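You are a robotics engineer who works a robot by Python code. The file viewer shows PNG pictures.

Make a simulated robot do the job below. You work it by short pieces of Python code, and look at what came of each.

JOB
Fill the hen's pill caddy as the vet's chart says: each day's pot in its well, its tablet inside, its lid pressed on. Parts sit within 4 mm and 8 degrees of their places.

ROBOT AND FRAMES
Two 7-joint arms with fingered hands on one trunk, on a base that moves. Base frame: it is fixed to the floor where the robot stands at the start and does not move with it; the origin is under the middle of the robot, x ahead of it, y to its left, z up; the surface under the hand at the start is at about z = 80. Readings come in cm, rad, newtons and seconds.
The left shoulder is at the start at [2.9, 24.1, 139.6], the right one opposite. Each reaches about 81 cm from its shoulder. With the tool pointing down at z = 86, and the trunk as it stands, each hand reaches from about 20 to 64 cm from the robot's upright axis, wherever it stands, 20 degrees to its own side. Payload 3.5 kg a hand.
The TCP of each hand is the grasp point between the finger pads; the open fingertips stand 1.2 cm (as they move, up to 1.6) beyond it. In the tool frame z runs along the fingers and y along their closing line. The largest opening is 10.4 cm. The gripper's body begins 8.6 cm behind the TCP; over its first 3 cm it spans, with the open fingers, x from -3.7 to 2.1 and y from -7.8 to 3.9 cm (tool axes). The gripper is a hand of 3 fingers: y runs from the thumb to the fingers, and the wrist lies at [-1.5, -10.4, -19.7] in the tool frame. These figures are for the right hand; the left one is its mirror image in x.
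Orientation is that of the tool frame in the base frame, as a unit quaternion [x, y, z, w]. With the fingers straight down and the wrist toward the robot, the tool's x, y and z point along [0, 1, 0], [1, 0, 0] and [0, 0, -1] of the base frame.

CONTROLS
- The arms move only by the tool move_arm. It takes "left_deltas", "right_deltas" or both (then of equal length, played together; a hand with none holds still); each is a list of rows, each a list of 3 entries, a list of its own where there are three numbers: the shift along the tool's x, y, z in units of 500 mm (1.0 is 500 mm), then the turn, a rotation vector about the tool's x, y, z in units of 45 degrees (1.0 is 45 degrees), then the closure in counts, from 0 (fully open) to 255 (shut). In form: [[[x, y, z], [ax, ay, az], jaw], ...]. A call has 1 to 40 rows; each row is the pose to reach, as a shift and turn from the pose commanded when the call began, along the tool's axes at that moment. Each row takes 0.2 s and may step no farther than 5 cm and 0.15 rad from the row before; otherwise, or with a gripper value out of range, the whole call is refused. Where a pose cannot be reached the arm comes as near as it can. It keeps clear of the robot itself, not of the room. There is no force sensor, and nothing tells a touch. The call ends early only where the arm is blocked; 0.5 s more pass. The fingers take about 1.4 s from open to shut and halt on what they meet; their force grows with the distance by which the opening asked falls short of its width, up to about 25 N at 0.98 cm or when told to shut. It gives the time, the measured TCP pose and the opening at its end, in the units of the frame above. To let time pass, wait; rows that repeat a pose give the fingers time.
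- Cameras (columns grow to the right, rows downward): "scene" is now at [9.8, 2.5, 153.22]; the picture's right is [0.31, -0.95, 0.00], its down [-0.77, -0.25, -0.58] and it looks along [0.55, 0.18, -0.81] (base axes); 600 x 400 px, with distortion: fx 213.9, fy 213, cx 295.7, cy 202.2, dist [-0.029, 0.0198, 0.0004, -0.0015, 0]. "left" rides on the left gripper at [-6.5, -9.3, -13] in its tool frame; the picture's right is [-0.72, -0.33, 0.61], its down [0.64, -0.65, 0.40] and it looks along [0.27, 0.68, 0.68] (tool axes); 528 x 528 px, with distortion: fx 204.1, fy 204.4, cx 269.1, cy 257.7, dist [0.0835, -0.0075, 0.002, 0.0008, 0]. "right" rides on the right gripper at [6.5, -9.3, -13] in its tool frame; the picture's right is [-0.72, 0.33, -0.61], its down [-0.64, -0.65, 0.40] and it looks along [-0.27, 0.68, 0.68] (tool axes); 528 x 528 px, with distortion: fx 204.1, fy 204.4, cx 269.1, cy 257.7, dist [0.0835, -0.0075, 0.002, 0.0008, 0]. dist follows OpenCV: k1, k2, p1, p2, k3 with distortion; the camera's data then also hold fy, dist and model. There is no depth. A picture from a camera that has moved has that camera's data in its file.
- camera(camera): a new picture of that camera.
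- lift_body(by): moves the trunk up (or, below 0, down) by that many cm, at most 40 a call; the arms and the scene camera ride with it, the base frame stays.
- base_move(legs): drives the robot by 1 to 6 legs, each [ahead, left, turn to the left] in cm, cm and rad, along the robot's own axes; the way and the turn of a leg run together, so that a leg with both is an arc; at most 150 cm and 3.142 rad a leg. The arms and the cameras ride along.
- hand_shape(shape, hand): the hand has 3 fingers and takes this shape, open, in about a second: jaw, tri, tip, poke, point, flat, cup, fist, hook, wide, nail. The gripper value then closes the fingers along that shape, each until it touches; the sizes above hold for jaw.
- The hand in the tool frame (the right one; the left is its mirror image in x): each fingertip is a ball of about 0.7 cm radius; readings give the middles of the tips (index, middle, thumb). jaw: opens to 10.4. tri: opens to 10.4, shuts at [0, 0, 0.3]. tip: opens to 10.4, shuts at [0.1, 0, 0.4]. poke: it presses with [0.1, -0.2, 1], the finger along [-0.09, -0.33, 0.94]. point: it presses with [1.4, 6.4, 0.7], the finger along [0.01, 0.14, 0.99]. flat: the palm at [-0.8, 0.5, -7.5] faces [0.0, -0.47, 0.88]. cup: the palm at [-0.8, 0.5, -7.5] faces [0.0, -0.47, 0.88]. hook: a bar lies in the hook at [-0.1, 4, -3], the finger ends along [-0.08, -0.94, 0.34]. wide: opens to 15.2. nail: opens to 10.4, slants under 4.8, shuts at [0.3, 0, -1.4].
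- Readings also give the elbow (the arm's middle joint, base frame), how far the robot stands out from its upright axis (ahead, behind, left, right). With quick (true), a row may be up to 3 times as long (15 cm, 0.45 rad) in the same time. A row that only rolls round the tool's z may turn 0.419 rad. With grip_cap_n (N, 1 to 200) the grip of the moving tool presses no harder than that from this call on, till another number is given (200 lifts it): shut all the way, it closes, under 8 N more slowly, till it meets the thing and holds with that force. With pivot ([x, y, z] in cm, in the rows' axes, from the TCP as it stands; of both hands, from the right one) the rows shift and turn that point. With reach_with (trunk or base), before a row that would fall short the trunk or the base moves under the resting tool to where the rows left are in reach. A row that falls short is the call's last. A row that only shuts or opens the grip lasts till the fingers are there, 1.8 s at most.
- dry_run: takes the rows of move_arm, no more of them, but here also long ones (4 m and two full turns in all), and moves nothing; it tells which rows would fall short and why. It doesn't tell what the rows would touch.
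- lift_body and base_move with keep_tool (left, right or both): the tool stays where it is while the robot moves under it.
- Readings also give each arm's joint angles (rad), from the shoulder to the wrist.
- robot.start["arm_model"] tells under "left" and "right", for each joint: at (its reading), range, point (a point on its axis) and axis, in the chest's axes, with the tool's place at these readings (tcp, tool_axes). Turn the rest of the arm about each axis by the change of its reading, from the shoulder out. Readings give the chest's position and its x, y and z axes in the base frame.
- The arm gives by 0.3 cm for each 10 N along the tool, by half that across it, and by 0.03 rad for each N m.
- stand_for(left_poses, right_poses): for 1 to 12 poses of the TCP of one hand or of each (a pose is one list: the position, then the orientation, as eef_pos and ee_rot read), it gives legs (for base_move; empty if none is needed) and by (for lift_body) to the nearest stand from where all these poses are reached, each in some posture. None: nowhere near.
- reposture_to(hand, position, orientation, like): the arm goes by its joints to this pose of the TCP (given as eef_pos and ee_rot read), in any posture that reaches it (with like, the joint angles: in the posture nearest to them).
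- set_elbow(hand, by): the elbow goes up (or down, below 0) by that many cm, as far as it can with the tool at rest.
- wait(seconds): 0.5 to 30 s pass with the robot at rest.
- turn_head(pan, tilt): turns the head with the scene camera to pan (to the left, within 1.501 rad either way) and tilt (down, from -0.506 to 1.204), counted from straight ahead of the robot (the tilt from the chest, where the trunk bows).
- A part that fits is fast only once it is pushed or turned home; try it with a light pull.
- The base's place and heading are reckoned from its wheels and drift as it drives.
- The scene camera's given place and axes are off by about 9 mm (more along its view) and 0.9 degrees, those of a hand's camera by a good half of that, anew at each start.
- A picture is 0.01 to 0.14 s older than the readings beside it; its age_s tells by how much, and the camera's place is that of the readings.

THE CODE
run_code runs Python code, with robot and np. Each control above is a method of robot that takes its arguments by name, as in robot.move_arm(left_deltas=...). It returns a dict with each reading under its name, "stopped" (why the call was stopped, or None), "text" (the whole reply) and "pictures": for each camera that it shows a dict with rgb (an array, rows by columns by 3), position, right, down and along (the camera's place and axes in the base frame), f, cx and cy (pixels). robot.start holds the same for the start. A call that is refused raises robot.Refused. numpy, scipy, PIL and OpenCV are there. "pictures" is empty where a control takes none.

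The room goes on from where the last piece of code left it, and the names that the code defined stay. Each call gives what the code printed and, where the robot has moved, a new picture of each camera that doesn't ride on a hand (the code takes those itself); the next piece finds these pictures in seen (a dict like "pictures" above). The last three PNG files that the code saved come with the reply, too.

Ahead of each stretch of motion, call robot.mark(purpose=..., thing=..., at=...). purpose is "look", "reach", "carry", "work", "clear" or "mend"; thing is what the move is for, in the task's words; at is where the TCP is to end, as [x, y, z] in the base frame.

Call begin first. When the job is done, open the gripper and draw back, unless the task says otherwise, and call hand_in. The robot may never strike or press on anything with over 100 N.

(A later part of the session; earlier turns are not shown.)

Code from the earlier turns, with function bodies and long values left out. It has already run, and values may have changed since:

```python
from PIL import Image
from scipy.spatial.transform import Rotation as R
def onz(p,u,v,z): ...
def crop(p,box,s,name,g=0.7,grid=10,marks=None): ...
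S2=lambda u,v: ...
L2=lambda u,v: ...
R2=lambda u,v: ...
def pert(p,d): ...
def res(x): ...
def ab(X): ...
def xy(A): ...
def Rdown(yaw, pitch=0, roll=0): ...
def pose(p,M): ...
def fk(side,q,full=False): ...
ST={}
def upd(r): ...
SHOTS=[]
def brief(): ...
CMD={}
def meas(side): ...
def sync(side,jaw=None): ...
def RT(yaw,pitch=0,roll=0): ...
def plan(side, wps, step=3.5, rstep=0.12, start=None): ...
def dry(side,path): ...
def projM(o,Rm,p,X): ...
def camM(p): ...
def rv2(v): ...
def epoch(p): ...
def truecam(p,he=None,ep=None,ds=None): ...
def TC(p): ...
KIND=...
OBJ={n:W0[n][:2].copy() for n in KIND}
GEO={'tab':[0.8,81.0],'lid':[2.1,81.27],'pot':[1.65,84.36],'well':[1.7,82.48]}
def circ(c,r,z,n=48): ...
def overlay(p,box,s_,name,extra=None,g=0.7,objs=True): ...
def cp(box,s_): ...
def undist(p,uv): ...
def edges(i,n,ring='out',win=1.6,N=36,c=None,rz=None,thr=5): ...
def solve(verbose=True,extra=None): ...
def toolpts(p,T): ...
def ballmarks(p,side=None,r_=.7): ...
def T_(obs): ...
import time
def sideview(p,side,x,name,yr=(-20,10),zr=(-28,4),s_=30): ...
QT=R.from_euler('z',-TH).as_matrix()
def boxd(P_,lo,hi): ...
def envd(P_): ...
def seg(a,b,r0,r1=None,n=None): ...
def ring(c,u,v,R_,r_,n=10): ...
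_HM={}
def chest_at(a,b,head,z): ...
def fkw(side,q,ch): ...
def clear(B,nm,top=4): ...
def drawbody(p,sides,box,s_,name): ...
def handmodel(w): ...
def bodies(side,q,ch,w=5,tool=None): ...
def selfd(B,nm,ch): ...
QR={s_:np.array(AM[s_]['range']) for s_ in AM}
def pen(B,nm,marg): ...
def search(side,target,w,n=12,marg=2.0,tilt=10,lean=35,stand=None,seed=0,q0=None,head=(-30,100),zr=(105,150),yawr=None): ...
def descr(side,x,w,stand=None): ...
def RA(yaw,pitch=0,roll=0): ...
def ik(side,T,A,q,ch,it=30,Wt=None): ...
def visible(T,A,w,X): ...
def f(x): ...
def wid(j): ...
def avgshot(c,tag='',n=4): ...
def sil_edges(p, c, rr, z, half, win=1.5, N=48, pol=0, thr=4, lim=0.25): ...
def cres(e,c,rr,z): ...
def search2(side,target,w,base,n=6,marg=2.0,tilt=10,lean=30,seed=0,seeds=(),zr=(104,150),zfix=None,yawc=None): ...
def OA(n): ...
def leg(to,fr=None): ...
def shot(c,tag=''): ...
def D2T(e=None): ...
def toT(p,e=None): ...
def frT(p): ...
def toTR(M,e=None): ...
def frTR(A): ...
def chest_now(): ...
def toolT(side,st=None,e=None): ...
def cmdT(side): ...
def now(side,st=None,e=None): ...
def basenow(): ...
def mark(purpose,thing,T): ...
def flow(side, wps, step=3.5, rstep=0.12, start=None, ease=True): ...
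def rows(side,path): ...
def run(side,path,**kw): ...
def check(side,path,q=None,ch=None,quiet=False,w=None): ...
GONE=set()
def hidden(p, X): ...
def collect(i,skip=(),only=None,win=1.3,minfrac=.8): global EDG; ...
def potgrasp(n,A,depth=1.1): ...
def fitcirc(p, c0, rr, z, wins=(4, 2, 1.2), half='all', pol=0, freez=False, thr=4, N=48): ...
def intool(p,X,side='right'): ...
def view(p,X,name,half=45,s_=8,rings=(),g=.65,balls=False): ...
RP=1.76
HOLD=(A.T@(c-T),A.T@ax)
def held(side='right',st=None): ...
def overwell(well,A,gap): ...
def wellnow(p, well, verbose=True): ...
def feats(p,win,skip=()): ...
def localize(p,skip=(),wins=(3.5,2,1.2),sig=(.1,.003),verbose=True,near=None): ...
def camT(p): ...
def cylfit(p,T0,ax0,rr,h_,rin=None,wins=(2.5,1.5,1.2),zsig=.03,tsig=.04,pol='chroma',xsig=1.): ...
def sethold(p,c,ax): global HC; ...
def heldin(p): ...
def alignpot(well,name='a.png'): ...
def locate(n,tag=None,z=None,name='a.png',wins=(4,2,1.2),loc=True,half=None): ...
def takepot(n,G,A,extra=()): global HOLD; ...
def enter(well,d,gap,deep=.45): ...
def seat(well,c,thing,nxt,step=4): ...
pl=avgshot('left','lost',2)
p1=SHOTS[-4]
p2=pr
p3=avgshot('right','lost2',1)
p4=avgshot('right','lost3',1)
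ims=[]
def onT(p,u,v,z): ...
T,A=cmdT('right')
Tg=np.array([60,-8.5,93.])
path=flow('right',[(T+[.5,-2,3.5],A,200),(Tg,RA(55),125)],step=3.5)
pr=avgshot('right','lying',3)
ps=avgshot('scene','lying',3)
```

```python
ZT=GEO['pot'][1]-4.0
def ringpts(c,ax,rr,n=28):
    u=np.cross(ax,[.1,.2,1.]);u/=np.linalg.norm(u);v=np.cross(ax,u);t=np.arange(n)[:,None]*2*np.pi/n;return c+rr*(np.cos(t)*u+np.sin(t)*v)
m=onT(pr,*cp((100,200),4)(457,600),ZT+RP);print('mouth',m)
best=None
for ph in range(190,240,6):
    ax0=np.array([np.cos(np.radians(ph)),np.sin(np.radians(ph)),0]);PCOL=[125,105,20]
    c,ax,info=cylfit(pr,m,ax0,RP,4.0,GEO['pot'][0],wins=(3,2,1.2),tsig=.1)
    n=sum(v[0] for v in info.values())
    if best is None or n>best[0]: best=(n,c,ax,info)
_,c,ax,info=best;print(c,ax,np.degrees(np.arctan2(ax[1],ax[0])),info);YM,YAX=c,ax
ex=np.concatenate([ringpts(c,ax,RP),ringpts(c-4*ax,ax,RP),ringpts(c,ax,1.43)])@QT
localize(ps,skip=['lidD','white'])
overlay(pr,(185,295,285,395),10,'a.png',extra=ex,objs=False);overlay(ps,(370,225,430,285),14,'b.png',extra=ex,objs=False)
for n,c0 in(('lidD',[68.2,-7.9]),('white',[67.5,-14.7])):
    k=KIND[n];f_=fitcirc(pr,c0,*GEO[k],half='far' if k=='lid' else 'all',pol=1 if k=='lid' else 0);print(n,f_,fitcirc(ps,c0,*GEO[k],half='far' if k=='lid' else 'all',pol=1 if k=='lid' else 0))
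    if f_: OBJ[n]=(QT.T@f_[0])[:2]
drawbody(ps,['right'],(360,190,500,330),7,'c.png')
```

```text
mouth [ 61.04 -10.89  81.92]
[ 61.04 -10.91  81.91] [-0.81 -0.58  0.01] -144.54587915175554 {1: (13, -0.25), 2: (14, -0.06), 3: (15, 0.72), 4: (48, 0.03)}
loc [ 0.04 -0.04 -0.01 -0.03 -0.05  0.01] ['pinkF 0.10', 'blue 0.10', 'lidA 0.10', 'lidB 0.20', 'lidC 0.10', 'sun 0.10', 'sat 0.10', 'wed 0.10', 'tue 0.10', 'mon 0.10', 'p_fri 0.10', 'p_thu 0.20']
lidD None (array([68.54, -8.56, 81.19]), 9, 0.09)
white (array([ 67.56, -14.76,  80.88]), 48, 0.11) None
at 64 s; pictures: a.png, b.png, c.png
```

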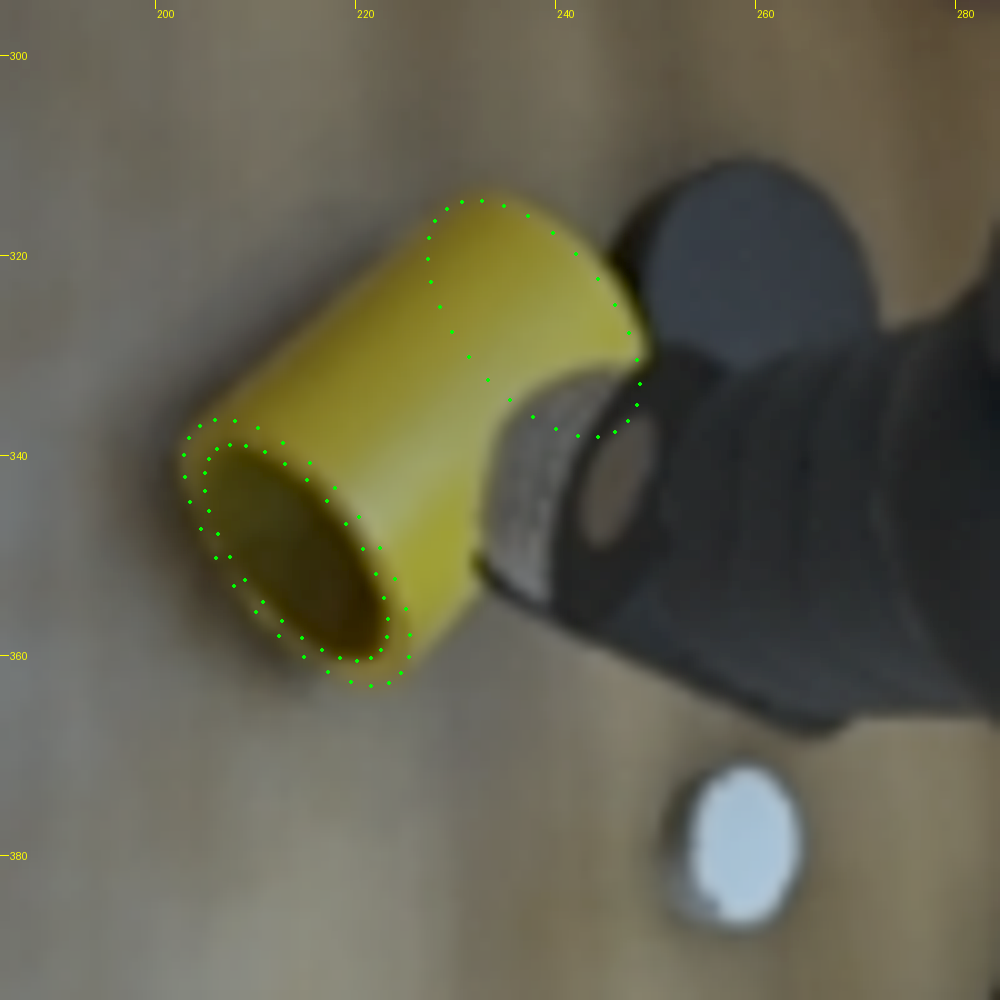

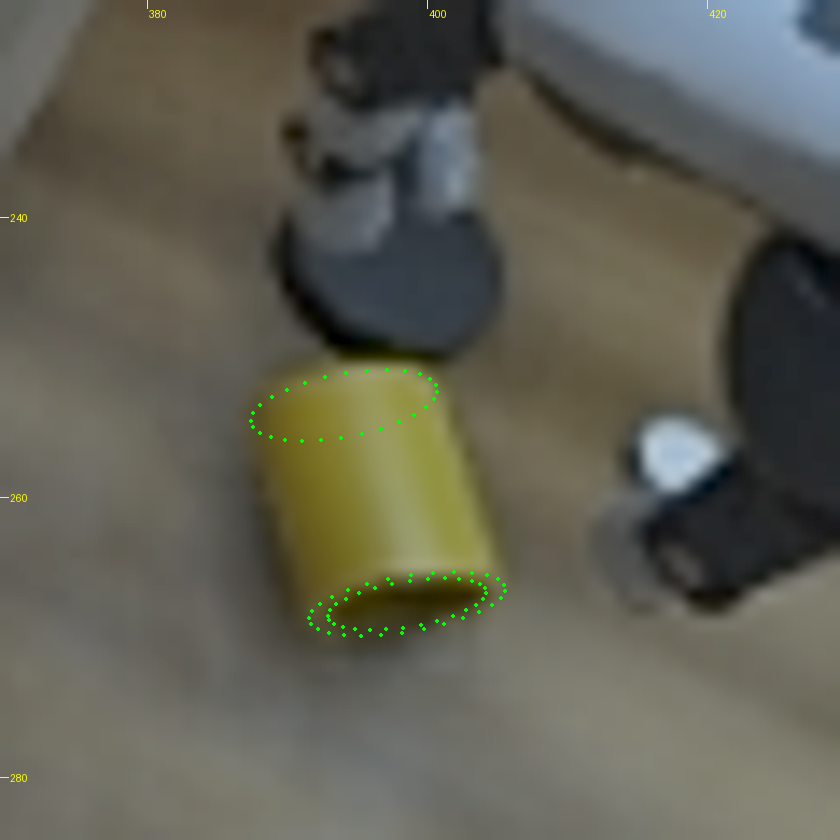

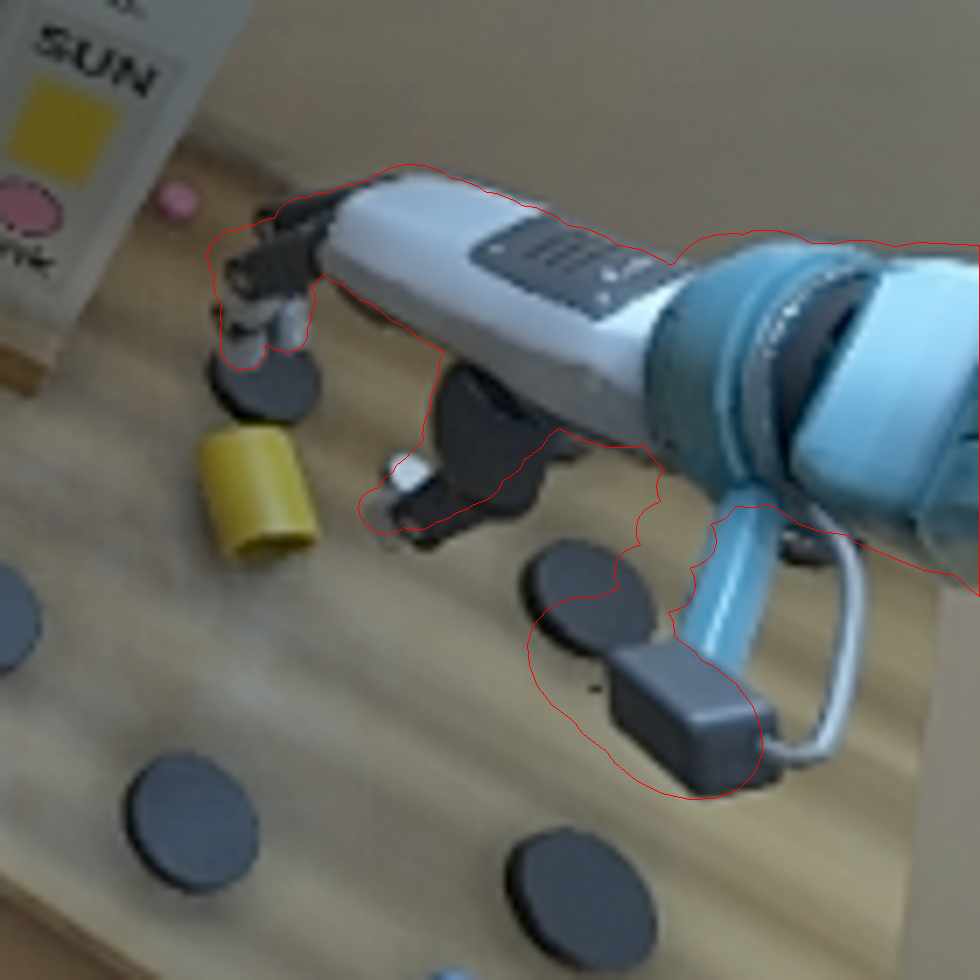

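```python
OBJ['lidD']=(QT.T@np.r_[68.5,-8.55,0])[:2]
_hm=handmodel
def handmodel(w):
    w=round(w,1)
    if ('n',w) in _HM: return _HM['n',w]
    H,nm=_hm(w);H=H.copy();k=[i for i,n in enumerate(nm) if n=='cam'];cpos=np.array([6.5,-9.3,-13]);al=np.array([-.27,.68,.68])
    H[k[:3]]=seg(cpos-al*.7,cpos-al*2.5,1.25,n=3);H[k[3:]]=seg([1,-7.2,-13.6],cpos-al*1.5,.7,n=6)
    k=[i for i,n in enumerate(nm) if n=='thumb'];H[k,0]+=np.linspace(.2,.5,len(k));H[k,1]-=np.r_[0,.2,.4,.6,.6,.6,.5]
    _HM['n',w]=(H,nm);return _HM['n',w]
yawY=np.degrees(np.arctan2(YAX[1],YAX[0]))%360-90;AY=RA(yawY);axh=AY[:,0]
gc=YM-1.8*axh;gc[2]=ZT+RP-.25;GY=gc-AY@np.array([-.2,0,.37]);print(yawY,GY)
p1=flow('right',[([59,-10.5,89],RA(100),125),(GY+[-.5,0,3.8],AY,125),(GY,AY,125)],step=2.5);q1=check('right',p1)
botl=AY.T@(YM-4*axh-GY)   # foot centre in the tool frame
for y2 in(0,-20,15):
    A3=RA(y2,0,72);ax3=A3[:,0];foot=np.array([59.5,-9.5,ZT+RP*np.cos(np.radians(72))]);S3=foot-A3@botl
    p2=flow('right',[(GY+[-.5,0,2],AY,255),([59.5,-10.5,86],RA(100,0,5),255),([59,-10.5,87],RA(50,0,30),255),(S3+[0,0,3],RA(y2+5,0,66),255),(S3+[0,0,.8],A3,255),(S3,A3,255)],step=2.5,rstep=.13,start=(GY,AY,255));q2=check('right',p2,q=q1[-1],w=3.3)
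    print(S3,np.array(q2).min(0),np.array(q2).max(0))
```

```text
125.45412084824446 [62.34 -9.98 82.04]
13 rows; [('wrist-sill', (3.1, 9)), ('forearm-sill', (3.8, 10)), ('middle-foot', (4.3, 12)), ('middle-chart', (4.5, 0))] lim 0.18 (4, 0) ikerr 0.0 self 10.1 q [ 1.12  0.78 -1.5   1.56  1.85 -1.03 -1.38] el [ 55.4 -39.6 111.5]
22 rows; [('flange-table', (2.5, 21)), ('palm-table', (2.8, 21)), ('wrist-table', (3.4, 21)), ('wrist-sill', (4.6, 1))] lim 0.51 (4, 13) ikerr 0.0 self 13.5 q [-0.05  0.87 -0.76  1.82  1.04  0.25  0.91] el [ 35.6 -47.6 102.6]
[59.5  -8.87 83.02] [-0.13  0.81 -1.55  1.61  1.04 -1.04 -1.34] [ 1.16  1.2  -0.55  2.01  1.84  0.25  0.91]
24 rows; [('flange-table', (2.5, 23)), ('palm-table', (2.8, 23)), ('wrist-sill', (4.6, 1)), ('wrist-table', (4.7, 23))] lim 0.4 (4, 19) ikerr 0.0 self 7.9 q [-0.44  0.27 -0.2   1.92  0.02 -0.01  1.48] el [ 20.7 -36.9  97.2]
[59.71 -8.91 83.02] [-0.45  0.27 -1.55  1.61  0.02 -1.04 -1.34] [ 1.16  1.21 -0.2   2.11  1.84 -0.01  1.48]
21 rows; [('flange-table', (2.5, 20)), ('palm-table', (2.8, 20)), ('wrist-table', (3.2, 20)), ('wrist-sill', (4.6, 1))] lim 0.19 (5, 20) ikerr 0.0 self 15.0 q [-0.01  0.82 -0.61  1.68  2.67 -0.38 -0.78] el [ 36.4 -46.5 101.7]
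[59.34 -8.89 83.02] [-0.01  0.81 -1.55  1.61  1.56 -1.04 -1.35] [ 1.16  1.17 -0.61  1.99  2.67 -0.23  0.17]
at 64 s; pictures: none, as the robot has not moved
```

```python
mark('mend','yellow pot',GY);print(dry('right',p1)[:200])
run('right',p1)
def lying(p,c0,ax0,name):
    localize(p,skip=['lidD'],verbose=False)
    c,ax,info=cylfit(p,c0,ax0,RP,4.0,GEO['pot'][0],wins=(3,2,1.2),tsig=.1,zsig=.2);T,A=cmdT('right')
    print('mouth',c,ax,info,'in tool',A.T@(c-T),A.T@ax)
    ex=np.concatenate([ringpts(c,ax,RP),ringpts(c-4*ax,ax,RP),ringpts(c,ax,1.43)])@QT
    overlay(p,(205,250,315,360),7,name,extra=ex,objs=False);return c,ax
p=avgshot('right','y at',2);c,ax=lying(p,YM,YAX,'a.png')
assert np.linalg.norm(c-YM)<.5
run('right',[(GY,AY,255)],grip_cap_n=8)
p=avgshot('right','y closed',2);c,ax=lying(p,c,ax,'b.png');sethold(p,c,ax);print(ST['right_fingertips'])
run('right',[(GY+[0,0,.4],AY,255),(GY+[-.1,0,1.0],AY,255)])
p=avgshot('right','y lifted',2);c,ax=lying(p,*heldin(p),'c.png');print(ST['right_fingertips'])
```

```text
every row is in reach
right fingertips at the last pose, as now bent (base frame): [[60.5, 0.5, 81.7], [61.8, 1.8, 81.7], [65.5, -4.0, 81.8]]
t 66.6 at [ 62.3  -10.11  81.88] err [-0.04 -0.13 -0.16] rot [ 0.11  0.03 -0.01] w 5.09 el [ 55.2 -39.9 111.3] chest 123.89
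mouth [ 61.14 -10.99  81.89] [-0.81 -0.59  0.01] {1: (24, -0.13), 3: (9, 1.1), 4: (47, 0.01)} in tool [ 1.57 -0.13  0.14] [ 1.   -0.01 -0.01]
t 67.9 at [ 62.28 -10.12  81.93] err [-0.06 -0.14 -0.11] rot [ 0.11  0.03 -0.12] w 3.14 el [ 55.2 -39.6 111.6] chest 123.89
mouth [ 61.25 -11.11  81.87] [-0.8  -0.6   0.02] {1: (24, -0.12), 3: (7, 0.63), 4: (47, 0.02)} in tool [ 1.55 -0.28  0.16] [ 1.   -0.02 -0.02]
[[0.67, 2.18, 0.3], [-1.08, 2.29, 0.44], [-0.01, -2.43, 0.34]]
t 68.8 at [ 62.24 -10.07  82.91] err [ 0.   -0.09 -0.13] rot [ 0.    0.   -0.01] w 3.14 el [ 55.5 -39.9 112.1] chest 123.89
mouth [ 61.13 -11.02  82.98] [-0.8  -0.6   0.04] {1: (22, -0.12), 3: (8, 0.76), 4: (48, 0.01)} in tool [ 1.51 -0.2   0.06] [ 1.   -0.03 -0.04]
[[0.67, 2.18, 0.3], [-1.1, 2.26, 0.28], [-0.01, -2.43, 0.34]]
at 69 s; pictures: scene, a.png, b.png, c.png
```

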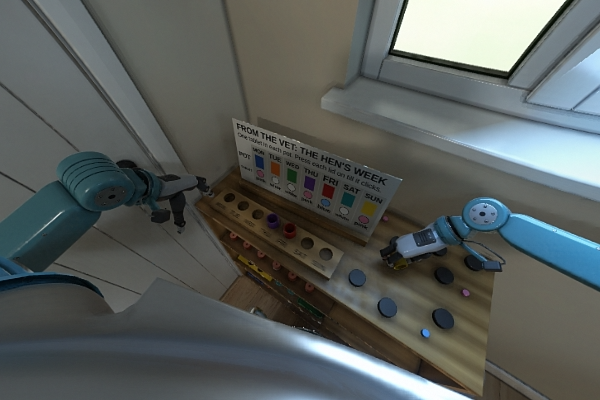

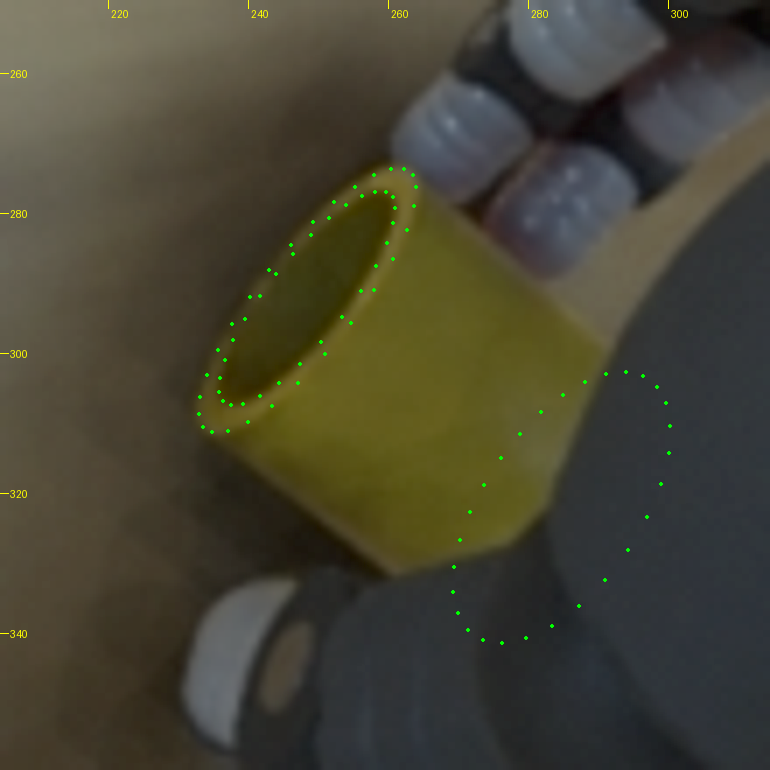

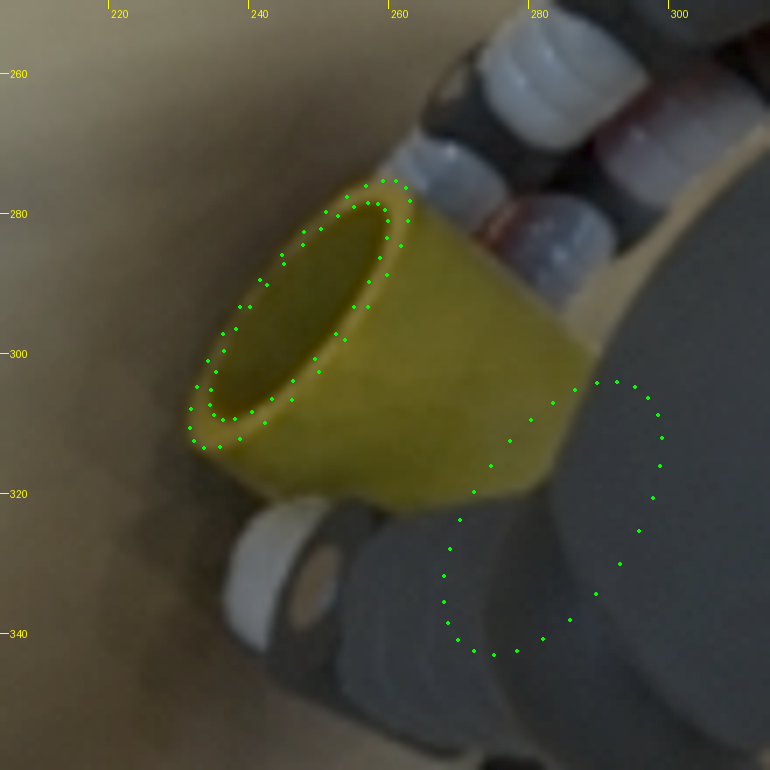

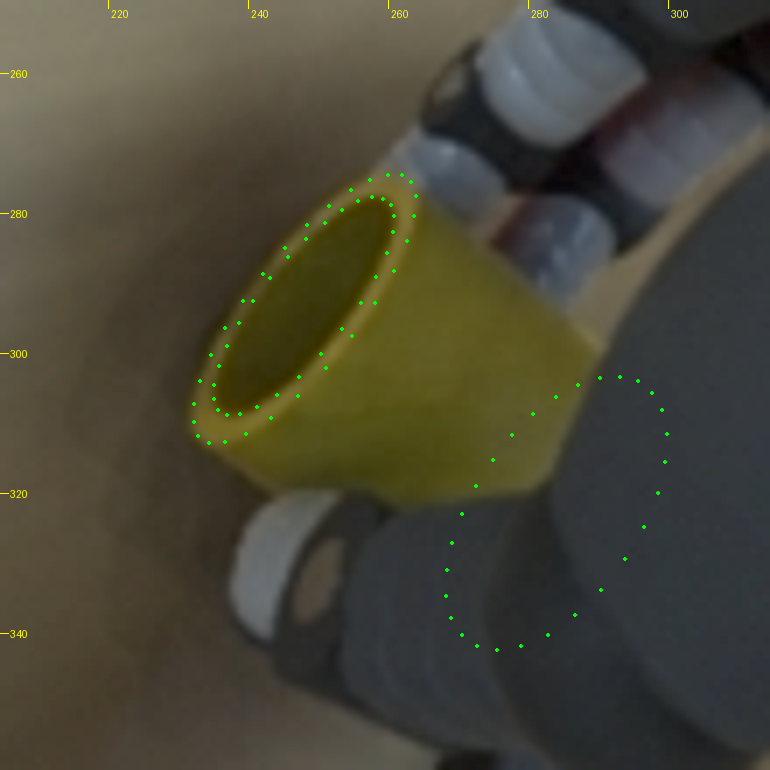

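```python
sethold(p,c,ax)
T,A=cmdT('right');botl=A.T@(c-4*ax-T)
A3=RA(0,0,72);foot=np.array([59.5,-9.5,ZT+RP*np.cos(np.radians(72))]);S3=foot-A3@botl
p2=flow('right',[([60,-10.5,85.5],RA(105,0,3),255),([59.3,-10.3,86.5],RA(55,0,30),255),(S3+[0,0,2.6],RA(5,0,66),255),(S3+[0,0,.7],A3,255)],step=2.5,rstep=.13);check('right',p2,w=3.3);print(dry('right',p2)[:300])
mark('mend','yellow pot',S3);run('right',p2)
p=avgshot('right','y turned',2);c0,ax0=heldin(p);c,ax=lying(p,c0,ax0,'a.png');print(c-c0,ST['right_fingertips'],ST['right_joint angles'])
low=c-4*ax;print('foot',low,'lowest',low[2]-RP*np.sqrt(1-ax[2]**2)-ZT,clear(*now('right')[:2]))
overlay(p,(0,0,528,528),2,'b.png')
```

```text
21 rows; [('flange-table', (3.3, 20)), ('palm-table', (3.7, 20)), ('wrist-table', (4.1, 20)), ('wrist-sill', (5.1, 0))] lim 0.55 (4, 17) ikerr 0.0 self 12.7 q [-0.28  0.61 -0.32  1.84  2.21 -0.2  -0.47] el [ 28.7 -43.9  99.2]
every row is in reach
right fingertips at the last pose, as now bent (base frame): [[62.3, 0.1, 84.3], [62.5, -0.5, 82.7], [57.9, -0.8, 83.8]]
t 73.3 at [59.6  -9.04 83.79] err [ 0.01 -0.11 -0.03] rot [ 0.11 -0.33 -0.26] w 2.97 el [ 28.2 -44.   99.2] chest 123.94
mouth [59.44 -8.38 85.27] [-0.01  0.31  0.95] {1: (24, -0.16), 3: (9, 0.62), 4: (48, 0.1)} in tool [ 1.54 -0.15  0.07] [ 1.   -0.01  0.  ]
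[ 0.09  0.06 -0.05] [[0.58, 2.05, 0.51], [-1.1, 2.26, 0.28], [-0.01, -2.43, 0.34]] [-0.288, 0.592, -0.3, 1.845, 2.18, -0.211, -0.454]
foot [59.47 -9.63 81.47] lowest 0.7635448144415875 [(('middle', 'table'), 2.2), (('flange', 'table'), 3.2), (('palm', 'table'), 3.6), (('thumb', 'table'), 3.7)]
at 73 s; pictures: scene, a.png, b.png
```

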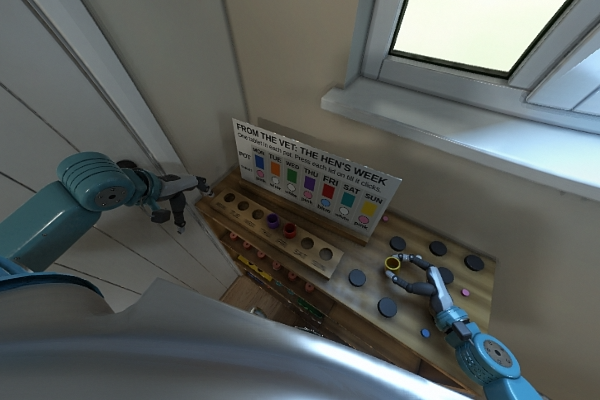

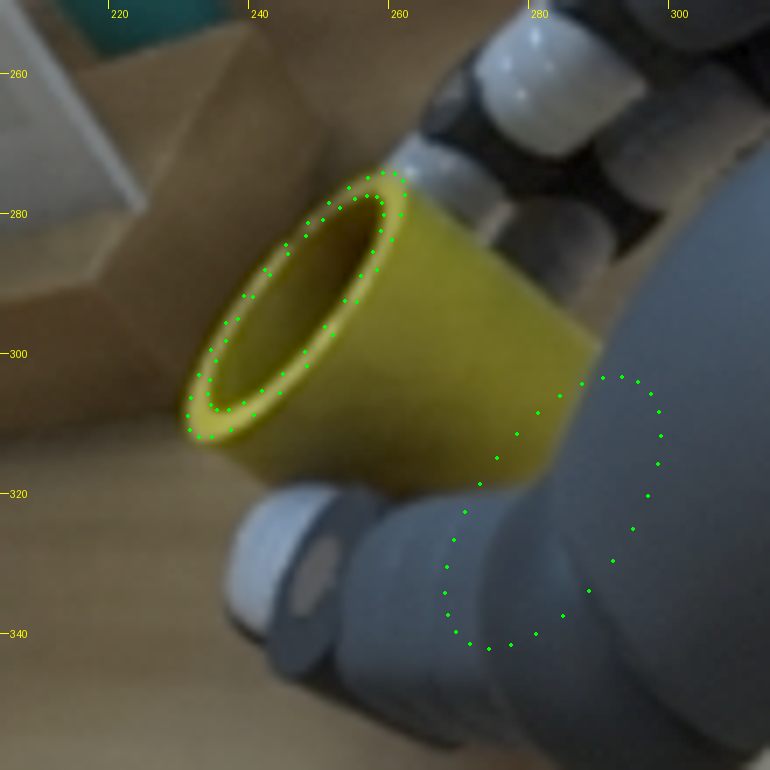

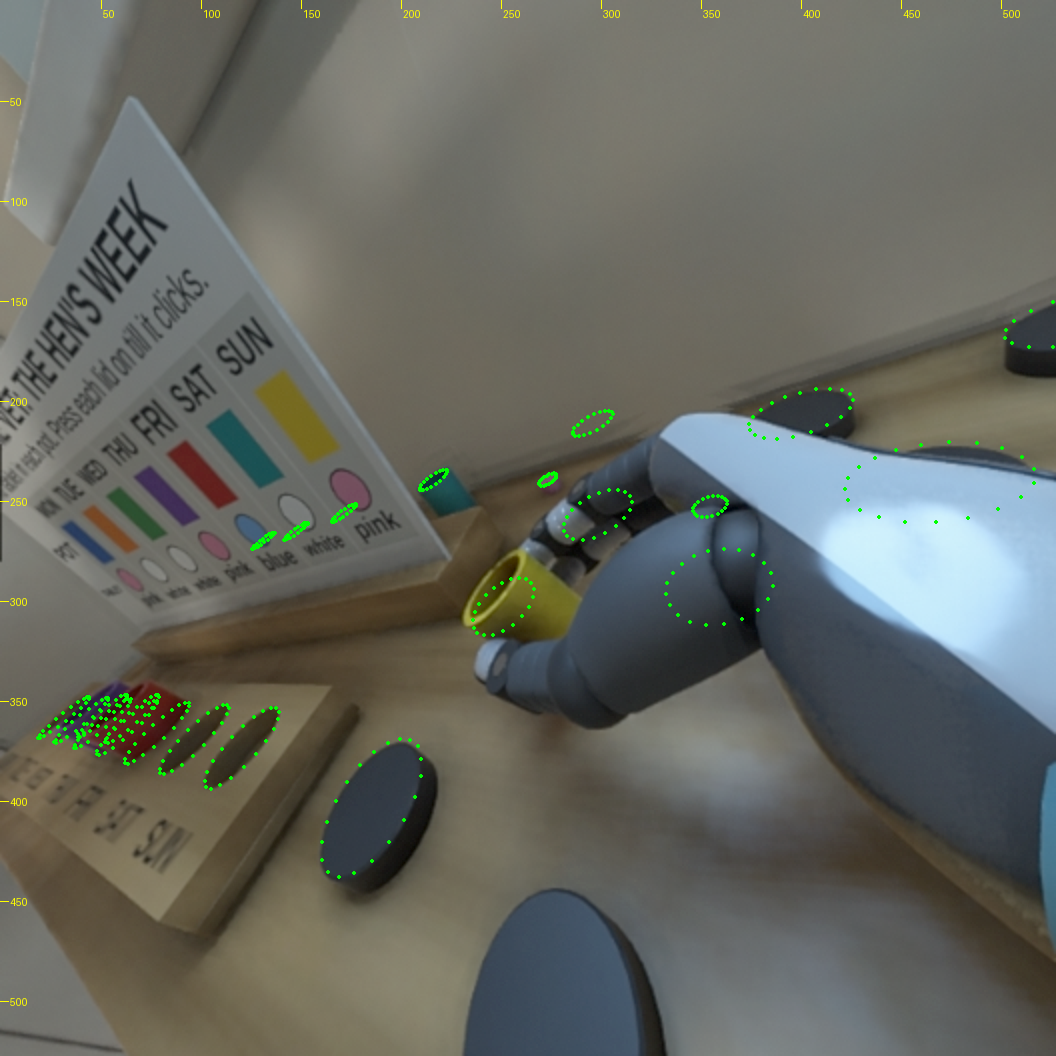

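```python
pturn=p;print(p['ds'])
T,A=cmdT('right');T2=T-[0,0,.76]
run('right',[(T-[0,0,.4],A,255),(T2,A,255),(T2,A,255),(T2,A,178),(T2,A,170),(T2,A,160),(T2,A,145),(T2,A,120)])
p=avgshot('right','y stood',2);ps=avgshot('scene','y stood',2)
localize(p,skip=['lidD']);f_=fitcirc(p,[59.5,-9.6],*GEO['pot'],wins=(5,2.5,1.2));print(f_)
view(p,[59.5,-9.6,83],'a.png',half=55,rings=[(f_[0],*GEO['pot'])] if f_ else [])
```

```text
[ 0.05 -0.07 -0.03 -0.   -0.    0.  ]
t 76.2 at [59.64 -9.01 83.04] err [ 0.05 -0.09 -0.02] rot [ 0.16 -0.25 -0.09] w 5.25 el [ 28.3 -42.9  98.5] chest 123.94
loc [ 0.05 -0.12 -0.04 -0.09 -0.03 -0.06] ['pinkF 0.35', 'lidA 0.22', 'lidF 0.18', 'sun 0.10', 'sat 0.12', 'p_fri 0.57', 'p_thu 0.36']
(array([59.77, -9.22, 84.16]), 29, 0.35)
at 76 s; pictures: scene, a.png
```

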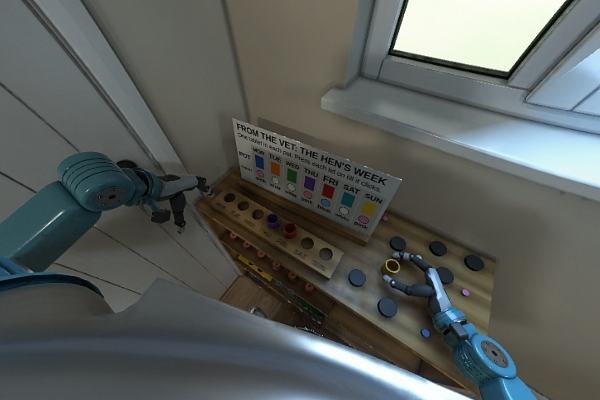

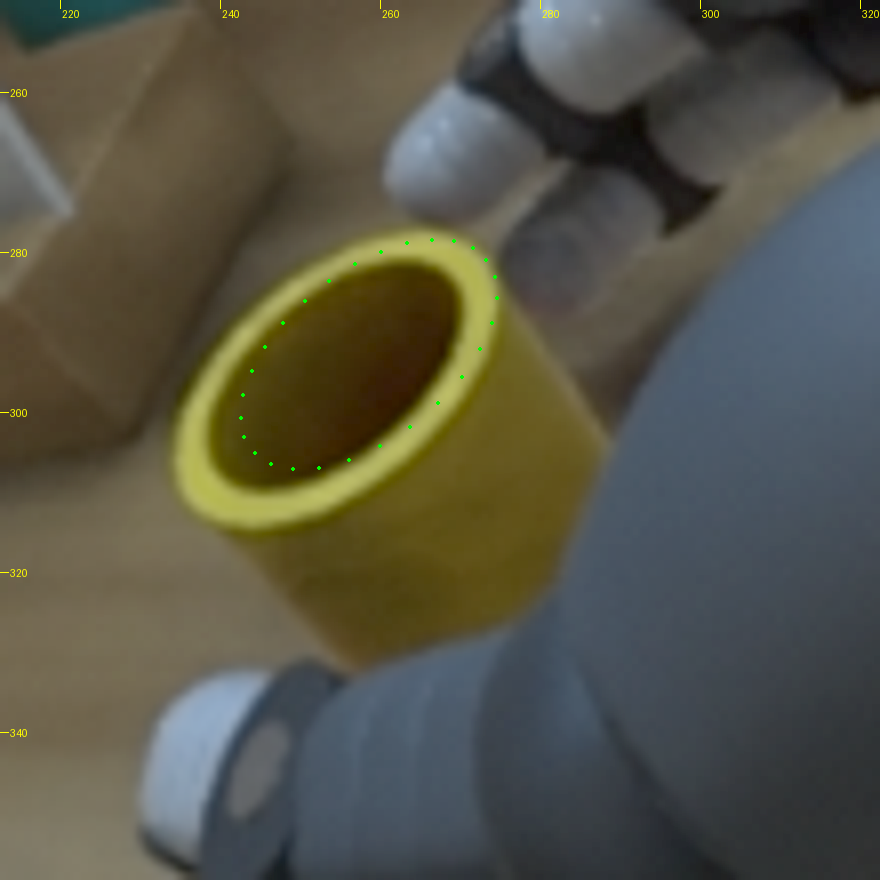

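```python
f_=fitcirc(p,[59.35,-9.45],*GEO['pot'],wins=(2.5,1.5,1.2));print(f_,fitcirc(ps,[59.35,-9.45],*GEO['pot'],wins=(1.5,1.2)))
OBJ['yellow']=(QT.T@f_[0])[:2];GONE.discard('yellow')
A=RA(50,0,-20);G=potgrasp('yellow',A,1.35);T=cmdT('right')[0]
path=flow('right',[(T+[0,0,1.5],RA(0,0,60),120),(G+[0,0,3.2],RA(25,0,20),125),(G+[0,0,2.8],A,128)],step=2.5,rstep=.135);check('right',path);print(dry('right',path)[:200])
mark('mend','yellow pot',G);run('right',path)
p,f_=locate('yellow')
```

```text
(array([59.42, -9.3 , 84.16]), 27, 0.27) (array([59.46, -9.15, 84.16]), 32, 0.34)
15 rows; [('palm-table', (4.2, 0)), ('flange-table', (4.3, 0)), ('index-chart', (4.5, 12)), ('middle-chart', (4.7, 14))] lim -0.56 (5, 8) ikerr 0.0 self 6.4 q [ 1.19  0.79 -1.87  2.32  3.28  1.36 -2.05] el [ 55.5 -39.8 112.2]
right hand would fall short: row 8, 9, 10, 11, 12, 13, 14, 15 (row 8: joint 3, 5 at its end (1 is at the shoulder); short by 0.2 cm and 0.122 rad; another posture of the arm reaches the last pose; wit
t 78.5 at [59.15 -9.46 86.23] err [ 0.02 -0.3   0.35] rot [ 40.07  26.46 -26.89] w 5.38 el [ 56.5 -42.4 122.4] chest 123.61
['time_s: 78.5', 'right hand out of reach, approached as far as the arm can: row 8 (row 8: joint 3, 5 at its end (1 is at the shoulder); short by 0.2 cm and 0.122 rad)', "right joints allow a turn about the tool's z of: [0.0, -0.524]", 'trunk travel left (down, up): [-33.3, 42.1]', 'robot x, y, heading: [19.86, -1.52, 0.401]', 'stands out: [44.2, 24.0, 55.7, 54.0]', 'chest position: [23.12, -0.44, 123.61]', 'chest axes: [[0.9154, 0.389, -0.104], [-0.3911, 0.9204, 0.0002], [0.0958, 0.0405, 0.9946]]', 'head pan, tilt: [0.318, 0.948]']
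ds [ 0.05 -0.07 -0.04 -0.11 -0.07  0.04] yellow map [59.42 -9.3 ] seen (array([59.61, -8.8 , 84.16]), 42, 0.2)
at 79 s; pictures: scene, a.png
```

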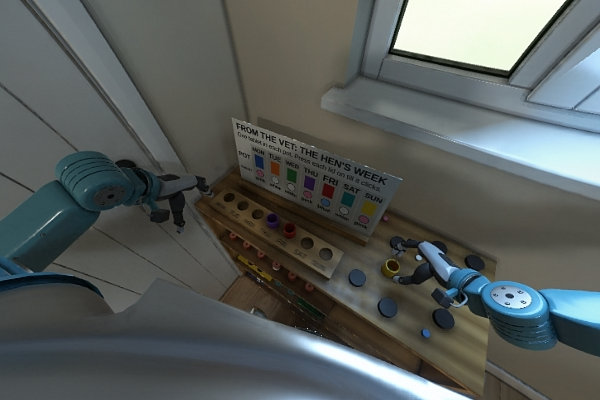

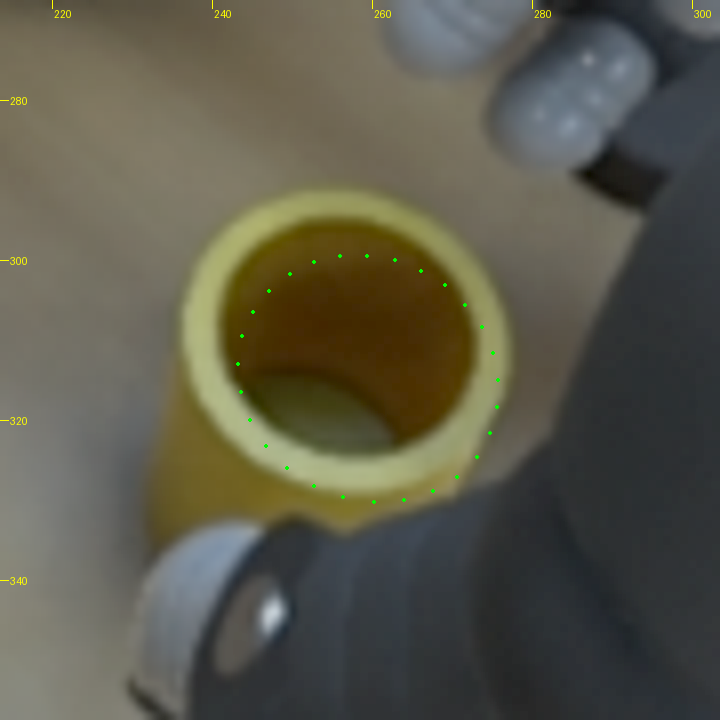

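```python
print(ST['right_joint angles']);sync('right',125)
OBJ['yellow']=(QT.T@f_[0])[:2]
def jpath(side,q0,q1,w=5,n=20,ch=None):
    ch=ch or chest_now();worst={};Ts=[];low=999
    for t in np.linspace(0,1,n):
        B,nm,T,A,pts=bodies(side,q0+(q1-q0)*t,ch,w);Ts.append(T);low=min(low,(B[:,2]-B[:,3]).min())
        for key,d in clear(B,nm,4): worst[key]=min(worst.get(key,99),d)
    Ts=np.array(Ts);print('low',round(low,1),'T range',Ts.min(0),Ts.max(0),sorted([(d,a+'-'+b) for (a,b),d in worst.items()])[:3]);return Ts
q0=np.array(ST['right_joint angles']);ch=chest_now()
G=potgrasp('yellow',A,1.35)
for dz in(3,8):
  for seed in([1.08,1.02,-1.35,2.34,.75,-1.05,.7],[1.5,1.2,-2.,2.3,.5,-1.05,.7]):
    q1,e=ik('right',G+[0,0,dz],A,seed,ch);print(q1,e);jpath('right',q0,q1)
```

```text
[1.737, 0.888, -2.567, 2.255, 2.857, 0.716, -0.597]
[ 0.91  0.8  -1.53  2.32  0.12 -1.41  0.86] 3.512228580859755e-07
low 81.5 T range [37.31 -9.35 83.21] [59.32 -0.77 92.08] [(2.6, 'index-table'), (2.6, 'middle-table'), (4.2, 'index-chart')]
[ 1.29  0.75 -1.95  2.32  0.17 -1.36  1.15] 3.3825438919166115e-07
low 80.3 T range [ 38.13 -10.42  82.5 ] [59.32 -2.23 91.18] [(1.2, 'middle-table'), (1.4, 'index-table'), (4.0, 'thumb-table')]
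[ 1.02  0.81 -1.49  2.43  0.27 -1.52  0.85] 1.9448274244382446e-08
low 84.7 T range [36.64 -9.35 86.18] [59.32 -0.5  93.87] [(4.7, 'middle-chart'), (4.8, 'index-chart'), (5.7, 'tip-foot')]
[ 1.4   0.78 -1.89  2.43  0.32 -1.43  1.13] 6.817920663593214e-08
low 84.3 T range [ 37.81 -10.14  86.18] [59.32 -1.78 93.07] [(4.7, 'middle-chart'), (4.8, 'index-chart'), (5.2, 'middle-table')]
at 79 s; pictures: none, as the robot has not moved
```

```python
def sim(side,path,q,ch):
    qs=[];me=0
    for p_,M_,j in path:
        q,e=ik(side,p_,M_,q,ch,it=8);qs.append(q);me=max(me,e)
    qs=np.array(qs);return qs,me,np.minimum(qs-QR[side][:,0],QR[side][:,1]-qs).min(1)
T0,A0=cmdT('right');print(T0,np.degrees(R.from_matrix(RA(0).T@A0).as_euler('ZXY')))
rng=np.random.default_rng(0);cand=[];t0=time.time()
while time.time()-t0<40:
    y,pi_,le=rng.uniform(10,110),rng.uniform(-35,35),rng.uniform(-10,60)
    path=flow('right',[(G+[-1,-1,4.5],RA(y,pi_,le),125),(G+[0,0,2.8],A,128)],step=2.5,rstep=.12)
    qs,me,lim=sim('right',path,q0,ch)
    if qs[-1,5]<0 and abs(qs[-1,4])<1.5 and lim[2:].min()>.03 and lim[:2].min()>-.01 and me<1e-3: cand.append((len(path)+np.abs(np.diff(qs,axis=0)).max()*10,y,pi_,le,lim[2:].min(),np.abs(np.diff(qs,axis=0)).max()))
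cand.sort();print(len(cand));print(np.array(cand[:8]))
```

```text
[59.15 -9.46 86.23] [-20.69  -1.69  27.52]
124
[[ 22.59  42.59 -17.75  44.26   0.17   0.66]
 [ 22.88  57.06 -23.64  29.06   0.09   0.69]
 [ 23.11  67.83 -21.41  26.82   0.07   0.61]
 [ 23.66  69.24 -20.51  32.71   0.11   0.57]
 [ 23.73  48.52 -22.83  43.35   0.17   0.67]
 [ 23.75  50.5  -15.89  38.56   0.16   0.78]
 [ 23.77  68.03 -14.09  37.04   0.1    0.58]
 [ 23.78  57.01 -15.49  33.09   0.08   0.78]]
at 79 s; pictures: none, as the robot has not moved
```

```python
def safe(side,path,minclear=1.2,w=None,minlim=.03):
    qs=np.array(check(side,path,w=w));t=dry(side,path)
    lim=np.minimum(qs-QR[side][:,0],QR[side][:,1]-qs).min(1)
    ch=chest_now();worst=99
    for q,(p_,M_,j) in zip(qs,path):
        B,nm=bodies(side,q,ch,wid(j) if w is None else w)[:2]
        for key,d in clear(B,nm,10):
            if not(key[1] in('table','caddy') and key[0] in('tip','index','middle','thumb')): worst=min(worst,d)
    assert t.startswith('every row'),t[:400]
    assert worst>=minclear,('clearance',worst)
    assert lim[min(2,len(lim)-1):].min()>minlim,('limit',lim.min())
    return qs
path=flow('right',[(G+[-1,-1,4.5],RA(55,-24,40),125),(G+[0,0,2.8],A,128)],step=2.5,rstep=.12)
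qs=safe('right',path);print(qs[::2])
mark('mend','yellow pot',G);run('right',path);print(ST['right_joint angles'])
p,f_=locate('yellow')
```

```text
18 rows; [('middle-chart', (4.1, 17)), ('index-chart', (4.2, 17)), ('tip-foot', (4.7, 17)), ('index-foot', (4.7, 17))] lim 0.01 (3, 0) ikerr 0.0 self 6.6 q [ 0.78  0.79 -1.39  2.32  0.1  -1.41  0.76] el [ 50.5 -41.2 105.5]
Traceback (most recent call last):
  File "code53", line 15, in <module>
    qs=safe('right',path);print(qs[::2])
  File "code53", line 10, in safe
    assert t.startswith('every row'),t[:400]
           ~~~~~~~~~~~~^^^^^^^^^^^^^
AssertionError: right hand would fall short: row 5 (row 5: the arm can't take that pose from this posture; short by 0.1 cm and 0.07 rad; another posture of the arm reaches the last pose; with reach_with the robot looks for a place from which the rows are in reach)
right fingertips at the last pose, as now bent (base frame): [[61.4, 2.7, 85.2], [62.8, 2.0, 85.8], [58.2, -3.3, 85.5]]
at 79 s; pictures: scene
```

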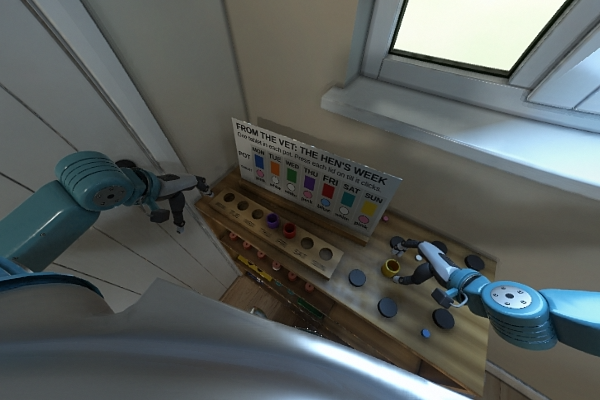

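```python
cand.sort(key=lambda c:c[0]+c[5]*25);okc=None
for c_ in cand[:25]:
    path=flow('right',[(G+[-1,-1,4.5],RA(*c_[1:4]),125),(G+[0,0,2.8],A,128)],step=2.5,rstep=.11)
    t=dry('right',path);print(np.array(c_),t[:90])
    if t.startswith('every'): okc=c_;break
qs=safe('right',path);print(qs[::2])
mark('mend','yellow pot',G);run('right',path);print(ST['right_joint angles'])
p,f_=locate('yellow')
```

```text
[ 23.66  69.24 -20.51  32.71   0.11   0.57] every row is in reach
right fingertips at the last pose, as now bent (base frame): [[61.4,
20 rows; [('middle-chart', (4.1, 19)), ('index-chart', (4.2, 19)), ('tip-foot', (4.7, 19)), ('index-foot', (4.7, 19))] lim -0.0 (3, 0) ikerr 0.0 self 6.6 q [ 0.88  0.8  -1.51  2.32  0.11 -1.4   0.84] el [ 51.9 -40.9 107. ]
[[ 1.74  0.92 -2.57  2.24  2.79  0.64 -0.6 ]
 [ 1.69  1.03 -2.49  2.16  2.52  0.37 -0.56]
 [ 1.35  1.17 -2.04  2.05  2.13  0.02 -0.42]
 [ 0.81  1.16 -1.36  1.93  2.28 -0.36 -0.8 ]
 [ 0.75  1.08 -1.24  1.78  2.4  -0.63 -1.05]
 [ 0.91  1.15 -1.43  1.96  2.06 -0.41 -0.72]
 [ 1.11  1.16 -1.66  2.13  1.09 -0.33  0.24]
 [ 0.96  1.11 -1.48  2.25  0.57 -0.65  0.65]
 [ 0.9   0.99 -1.46  2.32  0.32 -1.    0.79]
 [ 0.88  0.84 -1.49  2.33  0.15 -1.33  0.84]]
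t 83.0 at [59.21 -8.53 85.75] err [-0.1   0.13 -0.13] rot [-0.35  0.01  0.02] w 5.34 el [ 52.  -40.6 107.1] chest 123.82
[0.869, 0.787, -1.503, 2.306, 0.106, -1.408, 0.834]
ds [ 0.06  0.04 -0.01  0.09  0.05  0.22] yellow map [59.61 -8.8 ] seen (array([59.59, -8.83, 84.16]), 48, 0.2)
at 83 s; pictures: scene, a.png
```

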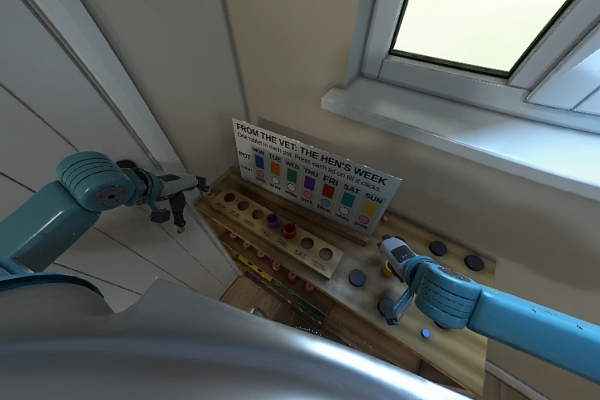

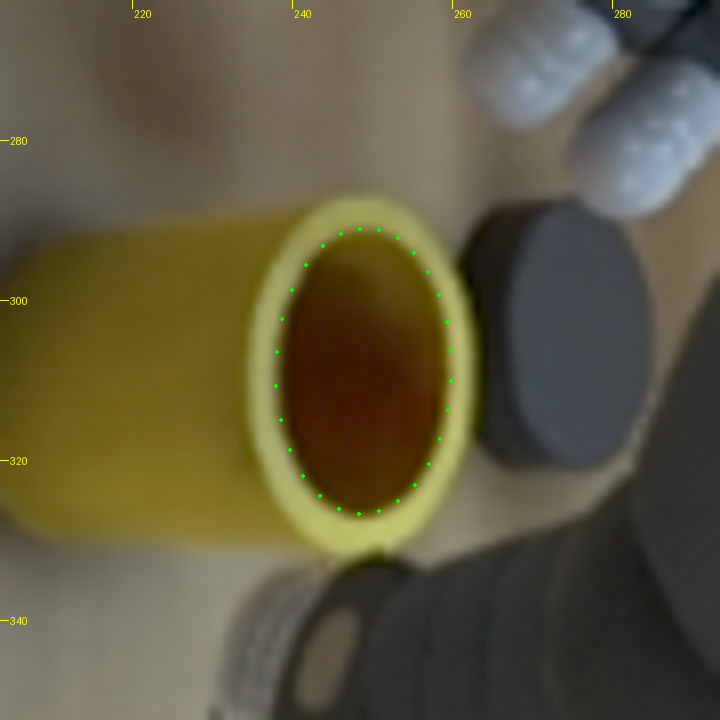

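```python
def takepot(n,G,A,extra=(),cap=8):
    T0,A0=cmdT('right');j=CMD['right'][2]
    run('right',flow('right',list(extra)+[(G,A,j)],step=1.5)+[(G,A,255)],grip_cap_n=cap)
    GONE.add(n);p=avgshot('right',n+' closed',2);localize(p,near=OA(n),verbose=False)
    c,ax,info=cylfit(p,np.r_[OA(n),GEO['pot'][1]],np.array([0,0,1.]),RP,4.0,GEO['pot'][0],wins=(3.5,2,1.2));sethold(p,c,ax)
    global HOLD
    T,A_=cmdT('right');HOLD=(A_.T@(c-T),A_.T@np.array([0,0,1.]))
    print('ds',p['ds'][:3],'pot',c,'map',OA(n),'tilt',np.degrees(ax[:2]),info,'in tool',HOLD[0],ST['right_fingertips'])
    view(p,c-1.5*ax,'b.png',half=45,rings=[(c[:2],GEO['pot'][0],c[2]),((c-4*ax)[:2],RP,(c-4*ax)[2])]);return p
def inhand(tag,name=None,n=2):
    p=avgshot('right',tag,n);c0,ax0=heldin(p);c,ax,info=cylfit(p,c0,ax0,RP,4.0,GEO['pot'][0],wins=(4,2,1.2),tsig=.1,zsig=.1);A=cmdT('right')[1]
    print(tag,'shift in tool',A.T@(c-c0),'turn',np.degrees(A.T@np.cross(ax0,ax)),info,ST['right_gripper_width'])
    if name: view(p,c-1.5*ax,name,half=45,rings=[(c0[:2],GEO['pot'][0],c0[2]),((c0-4*ax0)[:2],RP,(c0-4*ax0)[2])])
    return p,c,ax
G=potgrasp('yellow',A,1.35)
takepot('yellow',G,A,cap=8)
run('right',[(G+[0,0,.35],A,255)])
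inhand('lifted','a.png')
upd(robot.wait(seconds=1.0))
inhand('after 1 s','c.png');
```

```text
t 85.4 at [59.27 -8.45 83.05] err [-0.05  0.2  -0.03] rot [-0.47  0.06  0.11] w 2.91 el [ 51.2 -40.5 105.9] chest 123.82
ds [0.02 0.01 0.04] pot [59.67 -8.74 84.18] map [59.61 -8.8 ] tilt [0.34 2.02] {1: (6, -0.36), 2: (17, -0.11), 3: (10, 0.41), 4: (20, -0.1)} in tool [-0.68  0.16 -0.91] [[0.63, 1.98, 0.32], [-1.19, 2.23, 0.4], [0.07, -2.3, 0.31]]
t 86.0 at [59.21 -8.5  83.39] err [-0.11  0.16 -0.04] rot [-0.45  0.05  0.  ] w 2.89 el [ 50.9 -40.6 106. ] chest 123.82
lifted shift in tool [ 0.01 -0.06 -0.09] turn [-0.59  1.46  0.25] {1: (8, -0.22), 2: (18, -0.03), 3: (9, 0.46), 4: (22, 0.01)} 2.89
after 1 s shift in tool [-0.   -0.03 -0.06] turn [-0.73  1.68  0.3 ] {1: (8, -0.21), 2: (19, -0.05), 3: (9, 0.69), 4: (22, 0.0)} 2.89
at 87 s; pictures: scene, b.png, a.png, c.png
```

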